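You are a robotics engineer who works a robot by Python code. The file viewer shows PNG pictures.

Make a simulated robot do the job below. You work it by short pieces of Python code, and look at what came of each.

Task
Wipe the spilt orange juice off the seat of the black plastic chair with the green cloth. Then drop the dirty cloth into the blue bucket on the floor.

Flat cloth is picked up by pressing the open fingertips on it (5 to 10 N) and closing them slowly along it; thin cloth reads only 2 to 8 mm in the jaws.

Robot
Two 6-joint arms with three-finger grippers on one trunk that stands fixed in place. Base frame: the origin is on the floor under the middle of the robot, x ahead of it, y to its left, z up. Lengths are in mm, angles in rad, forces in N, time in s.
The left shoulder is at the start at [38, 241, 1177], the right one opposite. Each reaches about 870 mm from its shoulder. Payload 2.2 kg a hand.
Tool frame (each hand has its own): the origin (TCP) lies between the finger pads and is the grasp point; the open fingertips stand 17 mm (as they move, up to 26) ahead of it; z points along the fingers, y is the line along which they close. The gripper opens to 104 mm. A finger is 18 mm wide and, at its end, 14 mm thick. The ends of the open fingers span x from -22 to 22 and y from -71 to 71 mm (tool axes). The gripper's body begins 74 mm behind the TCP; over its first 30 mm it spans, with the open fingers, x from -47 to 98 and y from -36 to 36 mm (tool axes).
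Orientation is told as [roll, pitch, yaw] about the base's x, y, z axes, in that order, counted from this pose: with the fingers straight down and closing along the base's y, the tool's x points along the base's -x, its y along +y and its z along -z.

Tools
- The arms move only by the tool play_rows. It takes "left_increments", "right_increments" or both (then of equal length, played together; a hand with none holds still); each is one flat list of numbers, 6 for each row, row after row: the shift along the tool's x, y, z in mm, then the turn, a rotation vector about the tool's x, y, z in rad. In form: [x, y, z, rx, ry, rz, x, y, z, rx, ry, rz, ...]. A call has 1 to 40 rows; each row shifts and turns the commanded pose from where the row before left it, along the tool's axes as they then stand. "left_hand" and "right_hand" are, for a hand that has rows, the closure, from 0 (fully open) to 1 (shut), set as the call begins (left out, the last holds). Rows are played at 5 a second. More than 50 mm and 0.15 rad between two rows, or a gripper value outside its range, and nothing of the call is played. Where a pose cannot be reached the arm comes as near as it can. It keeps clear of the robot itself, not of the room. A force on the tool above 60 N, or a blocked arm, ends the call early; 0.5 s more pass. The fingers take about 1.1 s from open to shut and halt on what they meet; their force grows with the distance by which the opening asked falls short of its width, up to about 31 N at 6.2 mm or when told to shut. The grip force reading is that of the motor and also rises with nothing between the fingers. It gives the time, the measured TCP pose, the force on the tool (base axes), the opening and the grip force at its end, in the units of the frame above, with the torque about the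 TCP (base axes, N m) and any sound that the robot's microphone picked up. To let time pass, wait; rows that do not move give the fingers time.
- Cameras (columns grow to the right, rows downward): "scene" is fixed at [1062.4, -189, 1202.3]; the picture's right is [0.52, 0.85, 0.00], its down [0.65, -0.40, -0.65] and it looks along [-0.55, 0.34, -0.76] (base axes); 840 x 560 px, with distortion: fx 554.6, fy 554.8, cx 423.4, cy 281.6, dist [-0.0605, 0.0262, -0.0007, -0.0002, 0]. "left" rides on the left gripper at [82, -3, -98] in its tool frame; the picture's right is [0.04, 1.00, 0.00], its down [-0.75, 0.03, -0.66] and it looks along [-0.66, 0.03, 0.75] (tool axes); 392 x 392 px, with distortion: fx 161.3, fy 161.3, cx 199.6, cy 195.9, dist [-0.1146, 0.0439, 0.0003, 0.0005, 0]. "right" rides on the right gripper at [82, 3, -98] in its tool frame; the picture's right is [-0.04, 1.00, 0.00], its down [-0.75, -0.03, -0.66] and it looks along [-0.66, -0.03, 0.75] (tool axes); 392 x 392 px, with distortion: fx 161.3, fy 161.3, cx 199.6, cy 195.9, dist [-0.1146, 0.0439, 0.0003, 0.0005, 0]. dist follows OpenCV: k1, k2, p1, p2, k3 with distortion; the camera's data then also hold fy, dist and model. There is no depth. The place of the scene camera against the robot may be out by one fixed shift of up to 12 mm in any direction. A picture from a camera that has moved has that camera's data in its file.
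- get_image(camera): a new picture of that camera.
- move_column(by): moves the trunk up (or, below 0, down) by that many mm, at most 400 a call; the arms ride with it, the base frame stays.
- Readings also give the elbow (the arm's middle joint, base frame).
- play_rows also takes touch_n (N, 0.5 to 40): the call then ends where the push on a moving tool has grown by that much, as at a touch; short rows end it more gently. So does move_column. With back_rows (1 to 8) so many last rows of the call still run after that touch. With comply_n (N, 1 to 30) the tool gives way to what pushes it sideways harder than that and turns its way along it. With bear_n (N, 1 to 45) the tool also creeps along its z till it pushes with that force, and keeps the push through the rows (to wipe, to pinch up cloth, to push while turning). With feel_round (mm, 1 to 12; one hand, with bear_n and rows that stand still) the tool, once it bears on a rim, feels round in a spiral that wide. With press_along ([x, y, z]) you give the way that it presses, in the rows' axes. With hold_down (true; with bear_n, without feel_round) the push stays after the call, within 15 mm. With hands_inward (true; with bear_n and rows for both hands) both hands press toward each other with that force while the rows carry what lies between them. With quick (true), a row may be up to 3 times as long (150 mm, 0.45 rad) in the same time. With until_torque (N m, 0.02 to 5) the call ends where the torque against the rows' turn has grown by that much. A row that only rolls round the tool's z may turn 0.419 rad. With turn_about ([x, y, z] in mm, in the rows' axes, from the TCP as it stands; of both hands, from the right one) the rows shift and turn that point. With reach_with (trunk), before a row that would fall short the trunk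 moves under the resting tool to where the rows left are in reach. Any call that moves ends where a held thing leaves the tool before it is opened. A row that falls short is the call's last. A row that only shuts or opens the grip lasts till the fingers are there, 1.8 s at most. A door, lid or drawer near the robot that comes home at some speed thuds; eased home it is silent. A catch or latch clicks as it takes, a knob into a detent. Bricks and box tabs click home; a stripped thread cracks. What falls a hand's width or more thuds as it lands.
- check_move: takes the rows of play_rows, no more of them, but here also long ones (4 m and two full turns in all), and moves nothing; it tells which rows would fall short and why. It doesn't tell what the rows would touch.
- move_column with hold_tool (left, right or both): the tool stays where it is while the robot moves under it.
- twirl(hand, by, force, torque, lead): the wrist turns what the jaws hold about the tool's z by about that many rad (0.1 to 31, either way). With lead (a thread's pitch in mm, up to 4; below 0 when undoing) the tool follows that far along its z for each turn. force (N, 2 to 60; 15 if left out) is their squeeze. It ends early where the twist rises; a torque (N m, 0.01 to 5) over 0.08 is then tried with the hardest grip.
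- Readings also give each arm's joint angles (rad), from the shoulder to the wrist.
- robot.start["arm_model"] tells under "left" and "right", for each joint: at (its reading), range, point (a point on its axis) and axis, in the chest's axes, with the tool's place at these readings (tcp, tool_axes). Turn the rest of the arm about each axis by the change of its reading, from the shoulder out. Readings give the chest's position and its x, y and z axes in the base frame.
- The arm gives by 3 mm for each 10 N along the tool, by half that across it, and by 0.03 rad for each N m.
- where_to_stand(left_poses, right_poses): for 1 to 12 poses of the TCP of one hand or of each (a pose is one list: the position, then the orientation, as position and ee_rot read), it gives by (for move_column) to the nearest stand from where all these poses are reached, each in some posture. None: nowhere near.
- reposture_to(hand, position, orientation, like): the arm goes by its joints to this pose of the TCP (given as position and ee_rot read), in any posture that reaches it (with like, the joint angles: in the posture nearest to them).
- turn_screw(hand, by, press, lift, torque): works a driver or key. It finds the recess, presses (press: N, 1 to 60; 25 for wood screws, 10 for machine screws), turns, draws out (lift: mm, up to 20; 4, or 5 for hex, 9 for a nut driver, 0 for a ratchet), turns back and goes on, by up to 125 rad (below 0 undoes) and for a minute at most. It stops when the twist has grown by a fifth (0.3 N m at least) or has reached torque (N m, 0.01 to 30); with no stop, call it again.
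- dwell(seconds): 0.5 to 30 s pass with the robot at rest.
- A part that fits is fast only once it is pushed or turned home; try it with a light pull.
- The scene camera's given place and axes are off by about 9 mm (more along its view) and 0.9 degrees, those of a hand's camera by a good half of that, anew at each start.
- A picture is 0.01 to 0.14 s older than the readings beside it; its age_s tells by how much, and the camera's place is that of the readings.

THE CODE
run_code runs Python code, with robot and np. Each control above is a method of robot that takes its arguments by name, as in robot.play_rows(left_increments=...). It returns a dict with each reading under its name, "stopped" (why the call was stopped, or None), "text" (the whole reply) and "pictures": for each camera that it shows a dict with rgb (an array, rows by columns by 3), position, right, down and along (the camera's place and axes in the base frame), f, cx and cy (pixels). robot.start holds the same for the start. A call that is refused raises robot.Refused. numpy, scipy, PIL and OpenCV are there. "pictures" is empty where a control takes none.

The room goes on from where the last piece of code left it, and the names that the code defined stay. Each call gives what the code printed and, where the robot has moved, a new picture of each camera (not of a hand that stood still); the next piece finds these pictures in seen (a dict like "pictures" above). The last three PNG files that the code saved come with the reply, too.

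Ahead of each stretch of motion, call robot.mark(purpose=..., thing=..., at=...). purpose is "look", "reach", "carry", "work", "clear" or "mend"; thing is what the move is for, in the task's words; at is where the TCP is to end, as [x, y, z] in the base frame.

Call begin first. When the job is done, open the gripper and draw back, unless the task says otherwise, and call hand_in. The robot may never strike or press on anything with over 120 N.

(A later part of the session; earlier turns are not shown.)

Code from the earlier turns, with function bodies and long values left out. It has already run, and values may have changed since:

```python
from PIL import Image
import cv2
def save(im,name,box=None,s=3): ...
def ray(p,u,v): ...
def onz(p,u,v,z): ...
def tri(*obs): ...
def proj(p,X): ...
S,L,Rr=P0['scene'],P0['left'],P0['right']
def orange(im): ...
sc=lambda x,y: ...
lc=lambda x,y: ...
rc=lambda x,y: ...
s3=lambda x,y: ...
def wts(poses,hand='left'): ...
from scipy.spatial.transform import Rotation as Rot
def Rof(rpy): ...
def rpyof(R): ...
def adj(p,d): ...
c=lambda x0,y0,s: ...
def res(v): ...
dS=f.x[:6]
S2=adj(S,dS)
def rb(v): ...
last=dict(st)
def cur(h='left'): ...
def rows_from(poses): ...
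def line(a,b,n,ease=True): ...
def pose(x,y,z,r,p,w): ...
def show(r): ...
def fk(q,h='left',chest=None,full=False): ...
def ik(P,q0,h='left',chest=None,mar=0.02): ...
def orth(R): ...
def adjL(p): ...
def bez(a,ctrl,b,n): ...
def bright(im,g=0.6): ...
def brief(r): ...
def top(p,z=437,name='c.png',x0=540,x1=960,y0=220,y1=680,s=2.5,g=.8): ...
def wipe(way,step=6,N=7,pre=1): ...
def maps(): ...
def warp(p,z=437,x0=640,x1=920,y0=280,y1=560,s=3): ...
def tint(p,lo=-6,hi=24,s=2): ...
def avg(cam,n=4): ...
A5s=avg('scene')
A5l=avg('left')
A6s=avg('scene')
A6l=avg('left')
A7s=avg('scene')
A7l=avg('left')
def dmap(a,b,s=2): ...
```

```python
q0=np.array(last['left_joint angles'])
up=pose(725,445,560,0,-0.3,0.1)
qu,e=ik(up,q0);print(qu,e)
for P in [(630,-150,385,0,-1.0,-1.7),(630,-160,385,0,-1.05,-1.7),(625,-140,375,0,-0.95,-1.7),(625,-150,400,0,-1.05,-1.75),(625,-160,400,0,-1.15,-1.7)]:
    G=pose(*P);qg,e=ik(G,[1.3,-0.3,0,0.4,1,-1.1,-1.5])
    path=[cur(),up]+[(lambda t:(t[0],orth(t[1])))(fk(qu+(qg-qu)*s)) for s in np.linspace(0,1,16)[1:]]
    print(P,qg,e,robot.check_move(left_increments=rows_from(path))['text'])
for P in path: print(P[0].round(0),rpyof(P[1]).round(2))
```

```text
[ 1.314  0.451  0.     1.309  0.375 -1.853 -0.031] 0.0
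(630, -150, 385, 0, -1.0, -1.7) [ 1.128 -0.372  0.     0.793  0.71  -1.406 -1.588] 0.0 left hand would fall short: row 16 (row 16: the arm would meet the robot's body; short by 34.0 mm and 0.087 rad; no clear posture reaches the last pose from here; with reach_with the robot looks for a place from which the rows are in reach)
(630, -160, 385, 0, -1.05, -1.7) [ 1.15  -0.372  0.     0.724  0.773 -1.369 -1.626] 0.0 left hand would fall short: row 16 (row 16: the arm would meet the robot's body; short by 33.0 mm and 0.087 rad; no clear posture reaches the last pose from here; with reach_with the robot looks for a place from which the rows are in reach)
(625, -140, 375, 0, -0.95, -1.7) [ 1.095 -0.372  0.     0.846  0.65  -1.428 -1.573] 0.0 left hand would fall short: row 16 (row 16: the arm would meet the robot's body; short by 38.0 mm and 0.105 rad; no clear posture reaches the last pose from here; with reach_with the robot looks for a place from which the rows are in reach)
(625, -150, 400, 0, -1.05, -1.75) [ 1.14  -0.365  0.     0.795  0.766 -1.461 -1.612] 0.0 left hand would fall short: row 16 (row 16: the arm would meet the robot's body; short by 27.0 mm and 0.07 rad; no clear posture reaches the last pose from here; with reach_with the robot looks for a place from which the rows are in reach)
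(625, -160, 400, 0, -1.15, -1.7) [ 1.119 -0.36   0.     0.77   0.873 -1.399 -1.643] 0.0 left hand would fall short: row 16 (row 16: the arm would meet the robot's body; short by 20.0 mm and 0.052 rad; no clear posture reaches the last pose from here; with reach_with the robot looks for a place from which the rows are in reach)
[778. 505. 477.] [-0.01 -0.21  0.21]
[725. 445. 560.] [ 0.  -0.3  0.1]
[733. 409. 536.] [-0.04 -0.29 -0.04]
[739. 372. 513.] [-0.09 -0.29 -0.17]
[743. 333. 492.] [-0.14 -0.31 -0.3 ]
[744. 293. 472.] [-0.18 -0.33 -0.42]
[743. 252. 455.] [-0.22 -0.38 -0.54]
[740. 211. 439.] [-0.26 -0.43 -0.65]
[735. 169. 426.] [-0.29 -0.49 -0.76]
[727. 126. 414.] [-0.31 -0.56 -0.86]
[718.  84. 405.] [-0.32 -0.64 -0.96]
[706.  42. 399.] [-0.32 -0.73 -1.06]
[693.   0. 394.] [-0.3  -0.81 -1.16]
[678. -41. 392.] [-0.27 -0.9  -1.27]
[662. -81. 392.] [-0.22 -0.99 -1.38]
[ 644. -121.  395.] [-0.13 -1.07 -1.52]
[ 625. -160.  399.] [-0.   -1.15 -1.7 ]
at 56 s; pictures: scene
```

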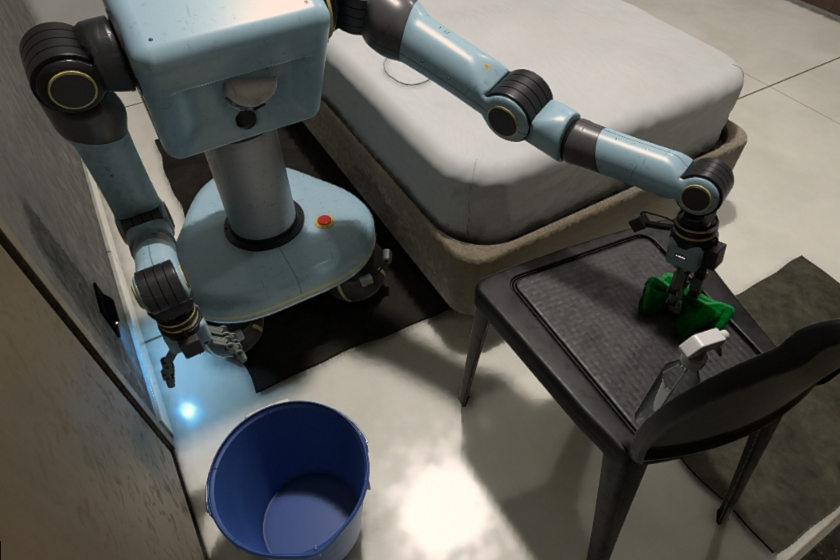

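```python
from scipy.interpolate import CubicSpline
from scipy.spatial.transform import RotationSpline
def spline(keys,n):
    d=np.r_[0,np.cumsum([max(np.linalg.norm(b[0]-a[0]),300*Rot.from_matrix(a[1].T@b[1]).magnitude()) for a,b in zip(keys[:-1],keys[1:])])];d/=d[-1]
    cs=CubicSpline(d,[k[0] for k in keys],bc_type='natural');rs=RotationSpline(d,Rot.from_matrix([k[1] for k in keys]))
    t=np.linspace(0,1,n+1);t=np.clip(0.35*t+0.65*(1-np.cos(np.pi*t))/2,0,1)
    return [(cs(s),rs(s).as_matrix()) for s in t]
k1=pose(700,250,575,0,-0.55,-0.55);k2=pose(670,30,520,0,-0.85,-1.2)
for P in [(635,-150,370,0,-1.05,-1.8),(630,-155,370,0,-1.1,-1.8),(630,-160,380,0,-1.15,-1.8),(630,-150,380,0,-1.1,-1.85),(635,-165,385,0,-1.2,-1.78)]:
    G=pose(*P);qg,e=ik(G,[1.3,-0.3,0,0.4,1,-1.1,-1.5])
    path=[cur()]+spline([up,k1,k2,G],22)
    print(P,qg,e,robot.check_move(left_increments=rows_from(path))['text'])
qq=q0
for P in path:
    qq,e=ik(P,qq);print(P[0].round(0),rpyof(P[1]).round(2),qq,e,fk(qq,full=True)[2][3].round(0),(P[0]+P[1]@[98,0,-74]).round(0))
```

```text
(635, -150, 370, 0, -1.05, -1.8) [ 1.404 -0.327  0.     0.228  0.903 -1.282 -1.869] 0.0 every row is in reach
(630, -155, 370, 0, -1.1, -1.8) [ 1.41  -0.326  0.     0.184  0.964 -1.272 -1.916] 1.0 every row is in reach
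(630, -160, 380, 0, -1.15, -1.8) [ 1.411 -0.326  0.     0.184  1.012 -1.287 -1.928] 1.5 every row is in reach
(630, -150, 380, 0, -1.1, -1.85) [ 1.431 -0.321  0.     0.184  0.951 -1.324 -1.919] 2.1 every row is in reach
(635, -165, 385, 0, -1.2, -1.78) [ 1.406 -0.326  0.     0.184  1.067 -1.276 -1.94 ] 4.5 every row is in reach
[778. 505. 477.] [-0.01 -0.21  0.21] [ 1.652  0.409  0.     0.418  0.202 -1.404 -0.164] 0.0 [440. 377. 703.] [669. 482. 529.]
[725. 445. 560.] [ 0.  -0.3  0.1] [ 1.314  0.451  0.     1.309  0.375 -1.853 -0.031] 0.0 [386. 390. 612.] [610. 433. 602.]
[723. 433. 562.] [-0.   -0.32  0.06] [ 1.296  0.443  0.     1.351  0.392 -1.859 -0.043] 0.0 [384. 388. 607.] [608. 426. 602.]
[721. 417. 564.] [-0.01 -0.34  0.01] [ 1.274  0.431  0.     1.404  0.413 -1.866 -0.062] 0.0 [381. 384. 601.] [604. 417. 602.]
[719. 397. 567.] [-0.01 -0.36 -0.06] [ 1.25   0.414  0.     1.464  0.435 -1.872 -0.088] 0.0 [377. 379. 593.] [601. 405. 601.]
[716. 373. 570.] [-0.02 -0.39 -0.14] [ 1.225  0.39   0.     1.528  0.456 -1.877 -0.123] 0.0 [374. 371. 585.] [598. 391. 600.]
[712. 346. 572.] [-0.01 -0.43 -0.23] [ 1.2    0.357  0.     1.591  0.475 -1.88  -0.168] 0.0 [372. 361. 576.] [596. 374. 599.]
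[708. 315. 575.] [-0.01 -0.47 -0.34] [ 1.176  0.315  0.     1.651  0.491 -1.88  -0.224] 0.0 [369. 347. 567.] [594. 355. 596.]
[704. 281. 576.] [-0.01 -0.51 -0.45] [ 1.151  0.263  0.     1.703  0.503 -1.876 -0.291] 0.0 [366. 330. 557.] [595. 334. 592.]
[699. 244. 575.] [ 0.   -0.56 -0.57] [ 1.126  0.201  0.     1.743  0.512 -1.865 -0.369] 0.0 [363. 309. 547.] [596. 310. 586.]
[694. 205. 571.] [ 0.01 -0.61 -0.69] [ 1.099  0.131  0.     1.767  0.521 -1.848 -0.458] 0.0 [358. 286. 538.] [600. 283. 576.]
[689. 164. 564.] [ 0.01 -0.66 -0.82] [ 1.071  0.055  0.     1.773  0.532 -1.823 -0.557] 0.0 [352. 260. 530.] [604. 253. 563.]
[683. 123. 555.] [ 0.01 -0.72 -0.94] [ 1.043 -0.021  0.     1.758  0.546 -1.79  -0.663] 0.0 [345. 233. 524.] [610. 221. 546.]
[678.  82. 542.] [ 0.01 -0.77 -1.05] [ 1.017 -0.093  0.     1.72   0.566 -1.753 -0.774] 0.0 [337. 209. 520.] [617. 188. 526.]
[672.  44. 526.] [ 0.   -0.83 -1.16] [ 0.996 -0.155  0.     1.659  0.594 -1.712 -0.887] 0.0 [330. 188. 518.] [624. 155. 504.]
[666.   8. 509.] [-0.01 -0.89 -1.26] [ 0.983 -0.206  0.     1.576  0.631 -1.669 -0.999] 0.0 [325. 170. 518.] [630. 122. 480.]
[661. -25. 490.] [-0.02 -0.94 -1.35] [ 0.981 -0.244  0.     1.473  0.674 -1.626 -1.108] 0.0 [323. 158. 520.] [636.  90. 454.]
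[656. -55. 470.] [-0.03 -0.99 -1.42] [ 0.991 -0.272  0.     1.352  0.721 -1.584 -1.217] 0.0 [324. 148. 524.] [641.  60. 429.]
[651. -81. 451.] [-0.03 -1.04 -1.49] [ 1.015 -0.292  0.     1.215  0.77  -1.543 -1.326] 0.0 [330. 142. 531.] [645.  32. 404.]
[ 647. -105.  434.] [-0.04 -1.09 -1.56] [ 1.053 -0.305  0.     1.061  0.82  -1.503 -1.435] 0.0 [339. 138. 539.] [648.   7. 381.]
[ 643. -125.  418.] [-0.03 -1.12 -1.62] [ 1.107 -0.314  0.     0.891  0.871 -1.46  -1.545] 0.0 [352. 135. 551.] [651. -16. 361.]
[ 640. -142.  404.] [-0.03 -1.16 -1.68] [ 1.179 -0.319  0.     0.699  0.925 -1.414 -1.661] 0.0 [369. 133. 568.] [654. -35. 344.]
[ 637. -155.  393.] [-0.01 -1.18 -1.74] [ 1.285 -0.321  0.     0.45   0.992 -1.353 -1.796] 0.0 [393. 132. 593.] [655. -51. 331.]
[ 635. -165.  385.] [-0.   -1.2  -1.78] [ 1.406 -0.326  0.     0.184  1.067 -1.276 -1.94 ] 4.5 [415. 131. 626.] [657. -63. 320.]
at 56 s; pictures: scene
```

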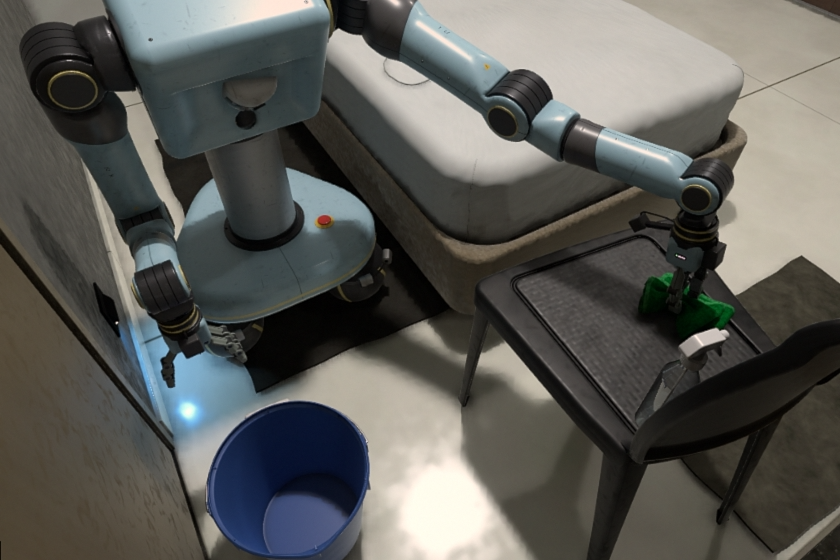

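```python
G=pose(628,-153,378,0,-1.1,-1.77)
robot.mark(purpose="carry",thing="dirty green cloth",at=[628,-153,378])
p,R=cur()
up=pose(712,440,560,0,-0.32,0.08)
rows=rows_from(bez((p,R),p+[-5,-5,65],up,7))
t=robot.check_move(left_increments=rows+rows_from(spline([up,k1,k2,G],24)))['text'];print(t,ik(G,[1.3,-0.3,0,0.4,1,-1.1,-1.5]))
if 'every row' in t:
    r=robot.play_rows(left_increments=rows);show(r)
    A8s=avg('scene');A8l=avg('left')
    Image.fromarray(np.hstack([tint(adj(A8s,dS),-3,15),tint(adjL(A8l),-9,9)])).save('t.png')
    save(bright(A8s['rgb'],.8),'a.png',(460,160,840,480),3)
```

```text
every row is in reach (array([ 1.241, -0.336,  0.   ,  0.527,  0.881, -1.368, -1.76 ]), 0.0)
stopped None
clock 57.5
left_position [710.6, 439.8, 553.9]
left_ee_rot [0.004, -0.315, 0.081]
left_ft_force [-0.6, 0.3, -0.5]
left_ft_torque [-0.04, -0.01, 0.2]
left_width 17.2
left_gripper_force 26.5
left_joint angles [1.248, 0.471, 0.0, 1.41, 0.414, -1.864, -0.009]
left_elbow [370.9, 398.0, 597.4]
right_position [401.4, -240.8, 351.7]
chest position [122.8, 0.2, 808.1]
trunk travel left (down, up) [0.0, 742.0]
at 59 s; pictures: scene, left, t.png, a.png
```

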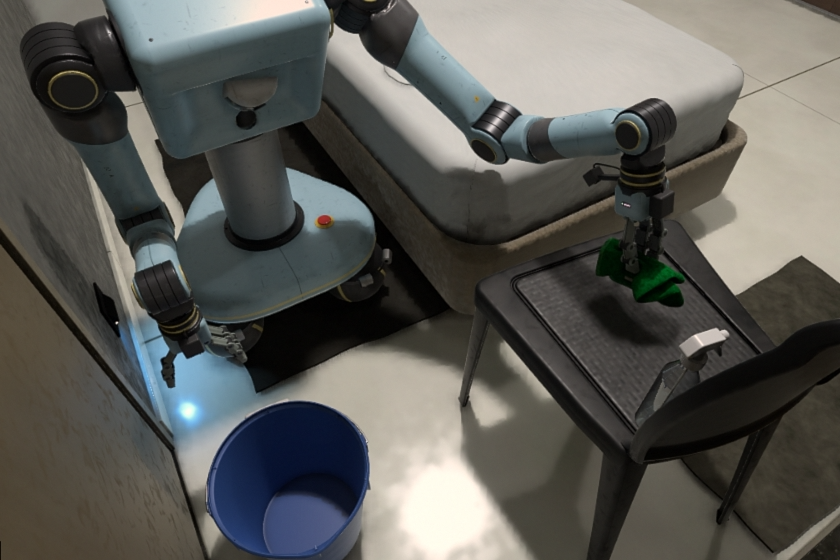

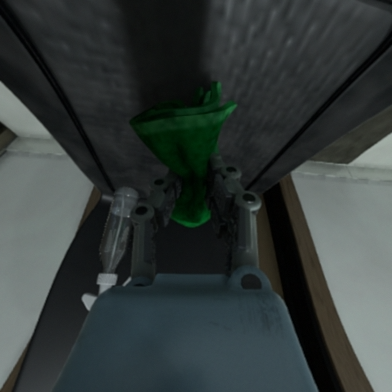

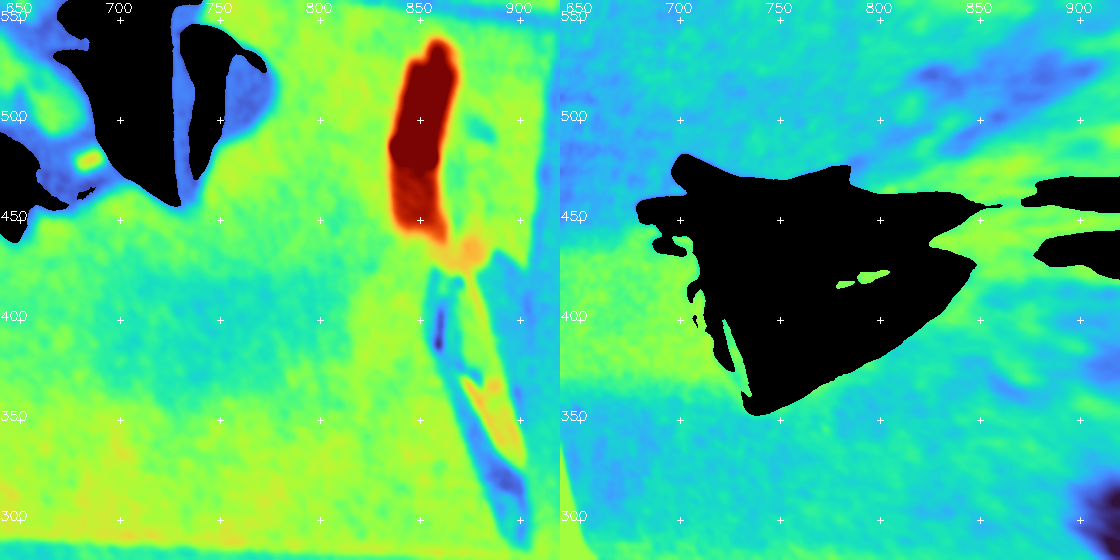

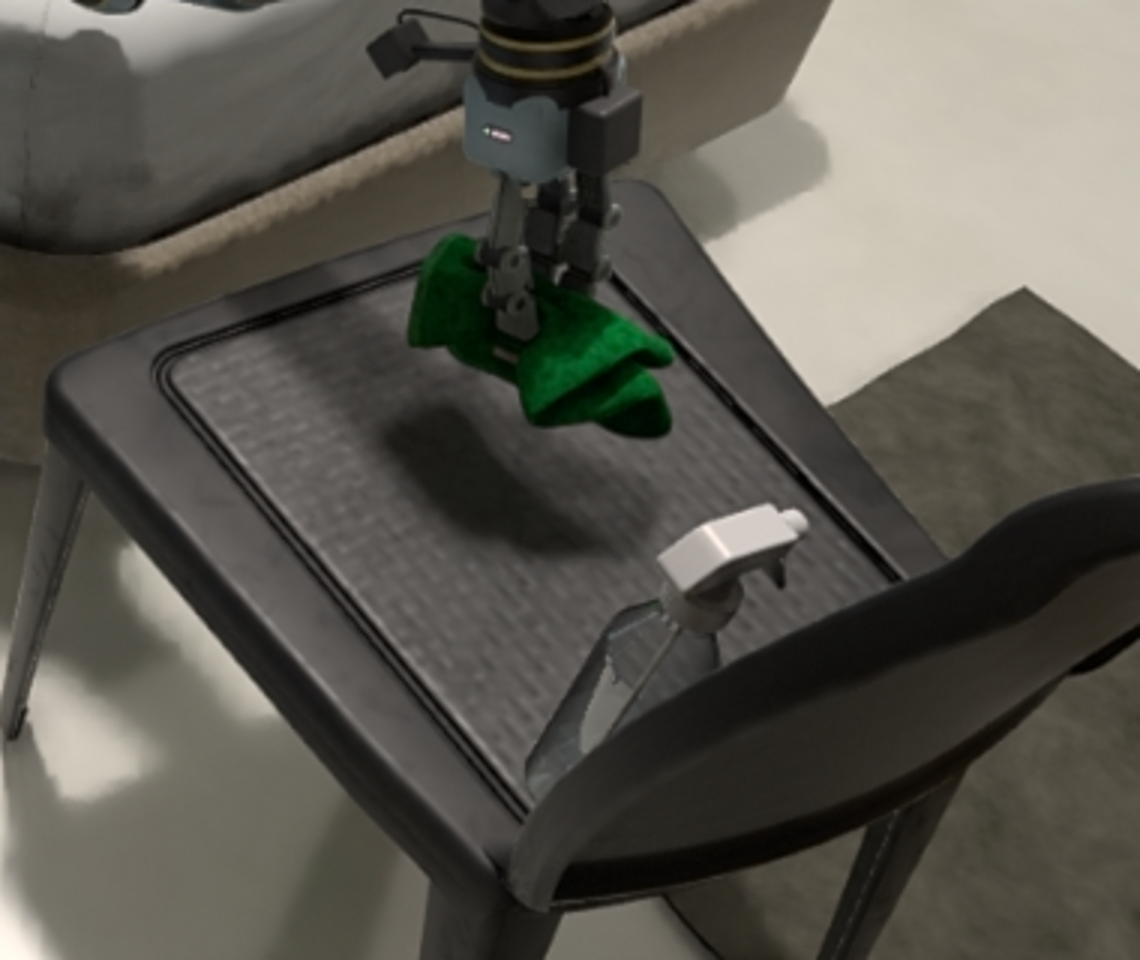

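```python
G=pose(630,-152,380,0,-1.1,-1.78)
rows=rows_from(spline([cur(),k1,k2,G],26));a=np.reshape(rows,(-1,6))
print(np.linalg.norm(a[:,:3],axis=1).max(),np.linalg.norm(a[:,3:],axis=1).max())
t=robot.check_move(left_increments=rows)['text'];print(t)
if 'every row' in t:
    robot.mark(purpose="carry",thing="dirty green cloth",at=[630,-152,380])
    r=robot.play_rows(left_increments=rows);show(r)
    A9s=avg('scene');A9r=avg('right',1)
    Image.fromarray(np.hstack([tint(adj(A9s,dS),-3,15),dmap(adj(A9s,dS),S2)])).save('t.png')
    save(bright(A9r['rgb'],.8),'a.png',None,2)
```

```text
35.57322845353517 0.11110969158629296
every row is in reach
stopped None
clock 65.1
left_position [628.0, -149.0, 379.9]
left_ee_rot [0.006, -1.097, -1.792]
left_ft_force [0.7, 0.3, -0.5]
left_ft_torque [0.06, 0.07, 0.17]
left_width 15.4
left_gripper_force 21.0
left_joint angles [1.239, -0.333, 0.0, 0.545, 0.873, -1.393, -1.759]
left_elbow [382.9, 131.0, 577.9]
right_position [401.3, -240.9, 351.4]
chest position [122.8, -0.0, 808.1]
trunk travel left (down, up) [0.0, 742.0]
at 65 s; pictures: scene, left, t.png, a.png
```

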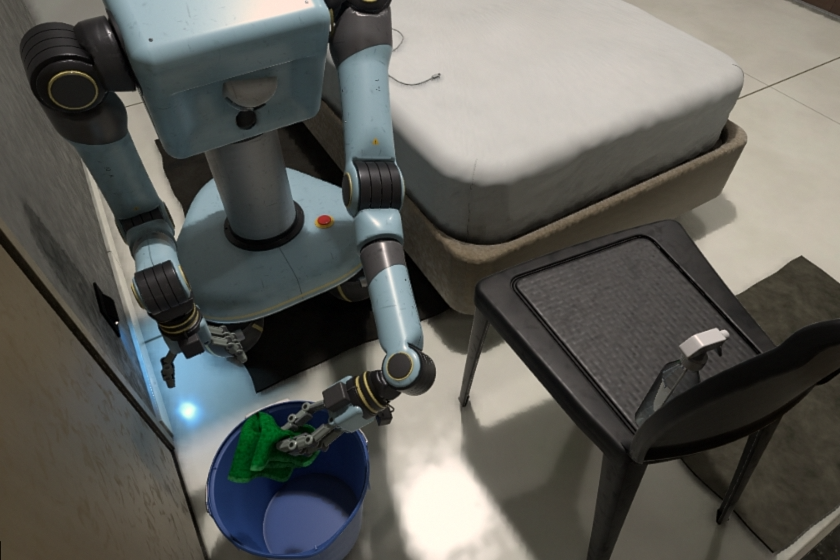

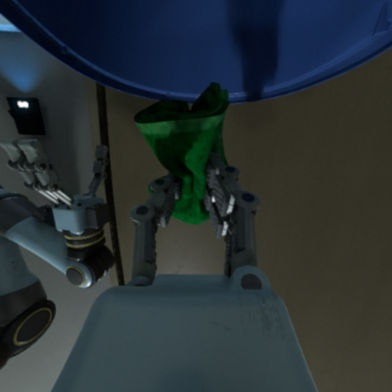

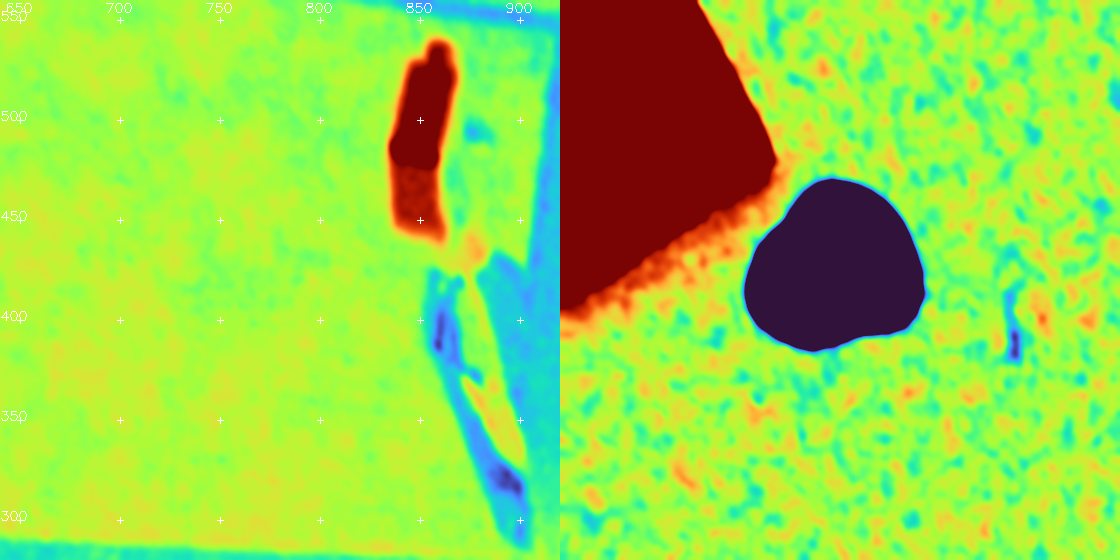

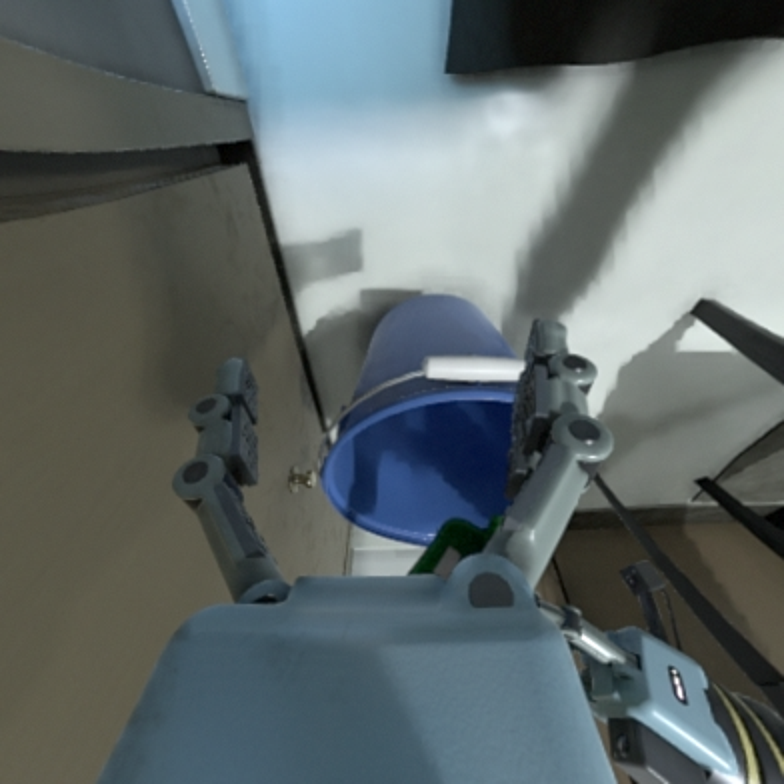

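```python
robot.mark(purpose="clear",thing="dirty green cloth",at=[628,-149,380])
r=robot.play_rows(left_increments=[0]*6*5,left_hand=0.0);show(r);print(r['text'][-300:])
```

```text
stopped None
clock 67.0
left_position [627.8, -149.0, 380.3]
left_ee_rot [0.018, -1.101, -1.798]
left_ft_force [0.3, -0.3, 0.6]
left_ft_torque [0.01, -0.01, 0.03]
left_width 104.2
left_gripper_force 0.0
left_joint angles [1.225, -0.335, 0.0, 0.567, 0.873, -1.395, -1.756]
left_elbow [380.1, 130.1, 578.1]
right_position [401.3, -240.8, 351.4]
chest position [122.8, -0.0, 808.1]
trunk travel left (down, up) [0.0, 742.0]
.29, 0.0, 0.0, 2.217, 0.0, -2.011, 0.0]
right_elbow: [99.3, -240.0, 455.8]
left joints allow a turn about the tool's z of: [1.222, -4.712]
trunk travel left (down, up): [0.0, 742.0]
chest position: [122.8, -0.0, 808.1]
chest axes: [[0.881, 0.0, -0.4731], [0.0, 1.0, 0.0001], [0.4731, -0.0001, 0.881]]
at 67 s; pictures: scene, left
```

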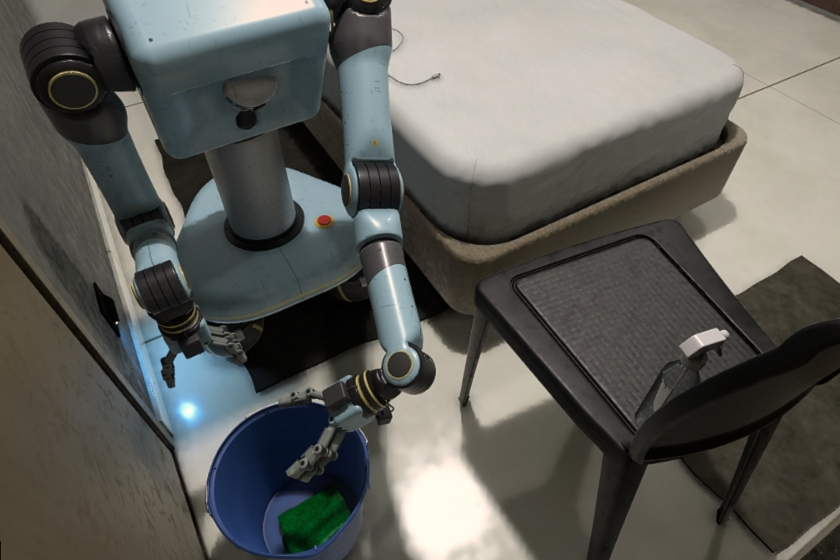

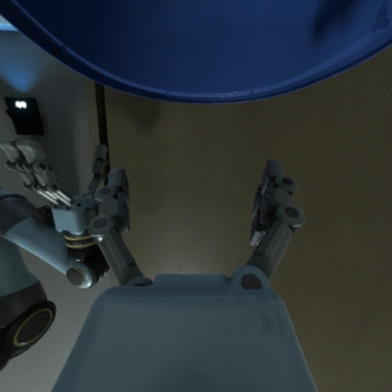

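```python
end=pose(660,30,520,0,-0.85,-1.25)
rows=rows_from(line(cur(),end,9))
t=robot.check_move(left_increments=rows)['text'];print(t)
if 'every row' in t:
    robot.mark(purpose="clear",thing="blue bucket",at=[660,30,520])
    r=robot.play_rows(left_increments=rows);show(r)
F=avg('scene')
Image.fromarray(np.clip(np.abs(F['rgb']-S['rgb'])*4,0,255).astype(np.uint8)).save('d.png')
```

```text
every row is in reach
stopped None
clock 69.3
left_position [661.9, 28.6, 521.3]
left_ee_rot [-0.006, -0.844, -1.256]
left_ft_force [-0.2, 0.2, 0.7]
left_ft_torque [-0.01, 0.02, -0.02]
left_width 104.2
left_gripper_force 0.0
left_joint angles [0.995, -0.175, 0.0, 1.639, 0.63, -1.747, -0.955]
left_elbow [332.6, 183.2, 517.3]
right_position [401.2, -240.8, 351.3]
chest position [122.8, 0.1, 808.1]
trunk travel left (down, up) [0.0, 742.0]
at 69 s; pictures: scene, left, d.png
```

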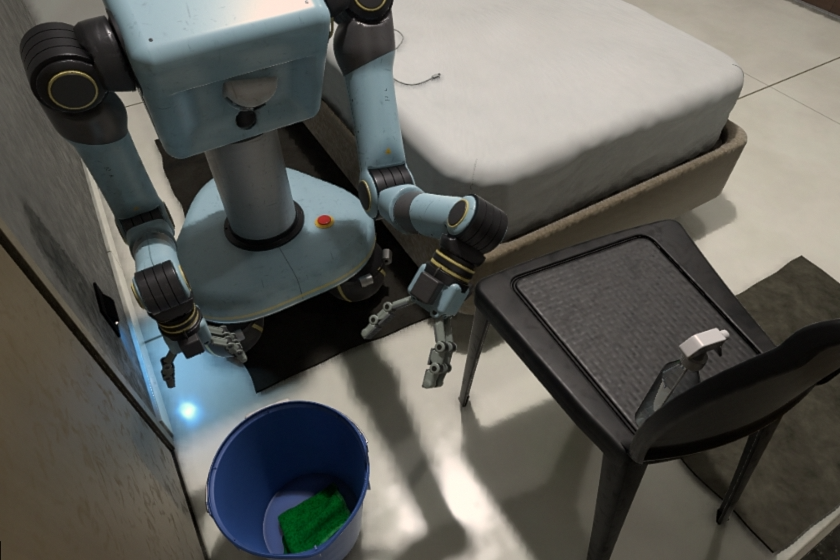

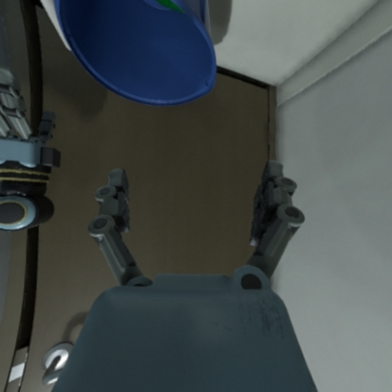

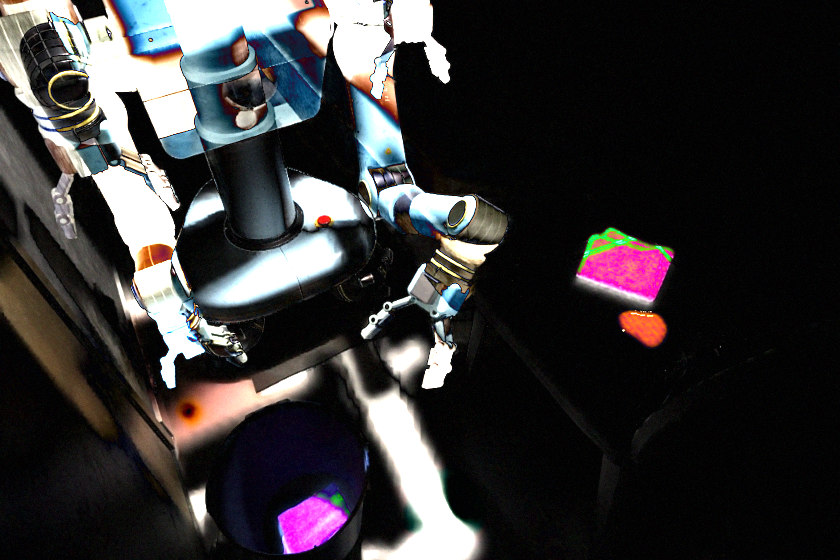

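Request:
hand_in()

```text
Handed in.
```

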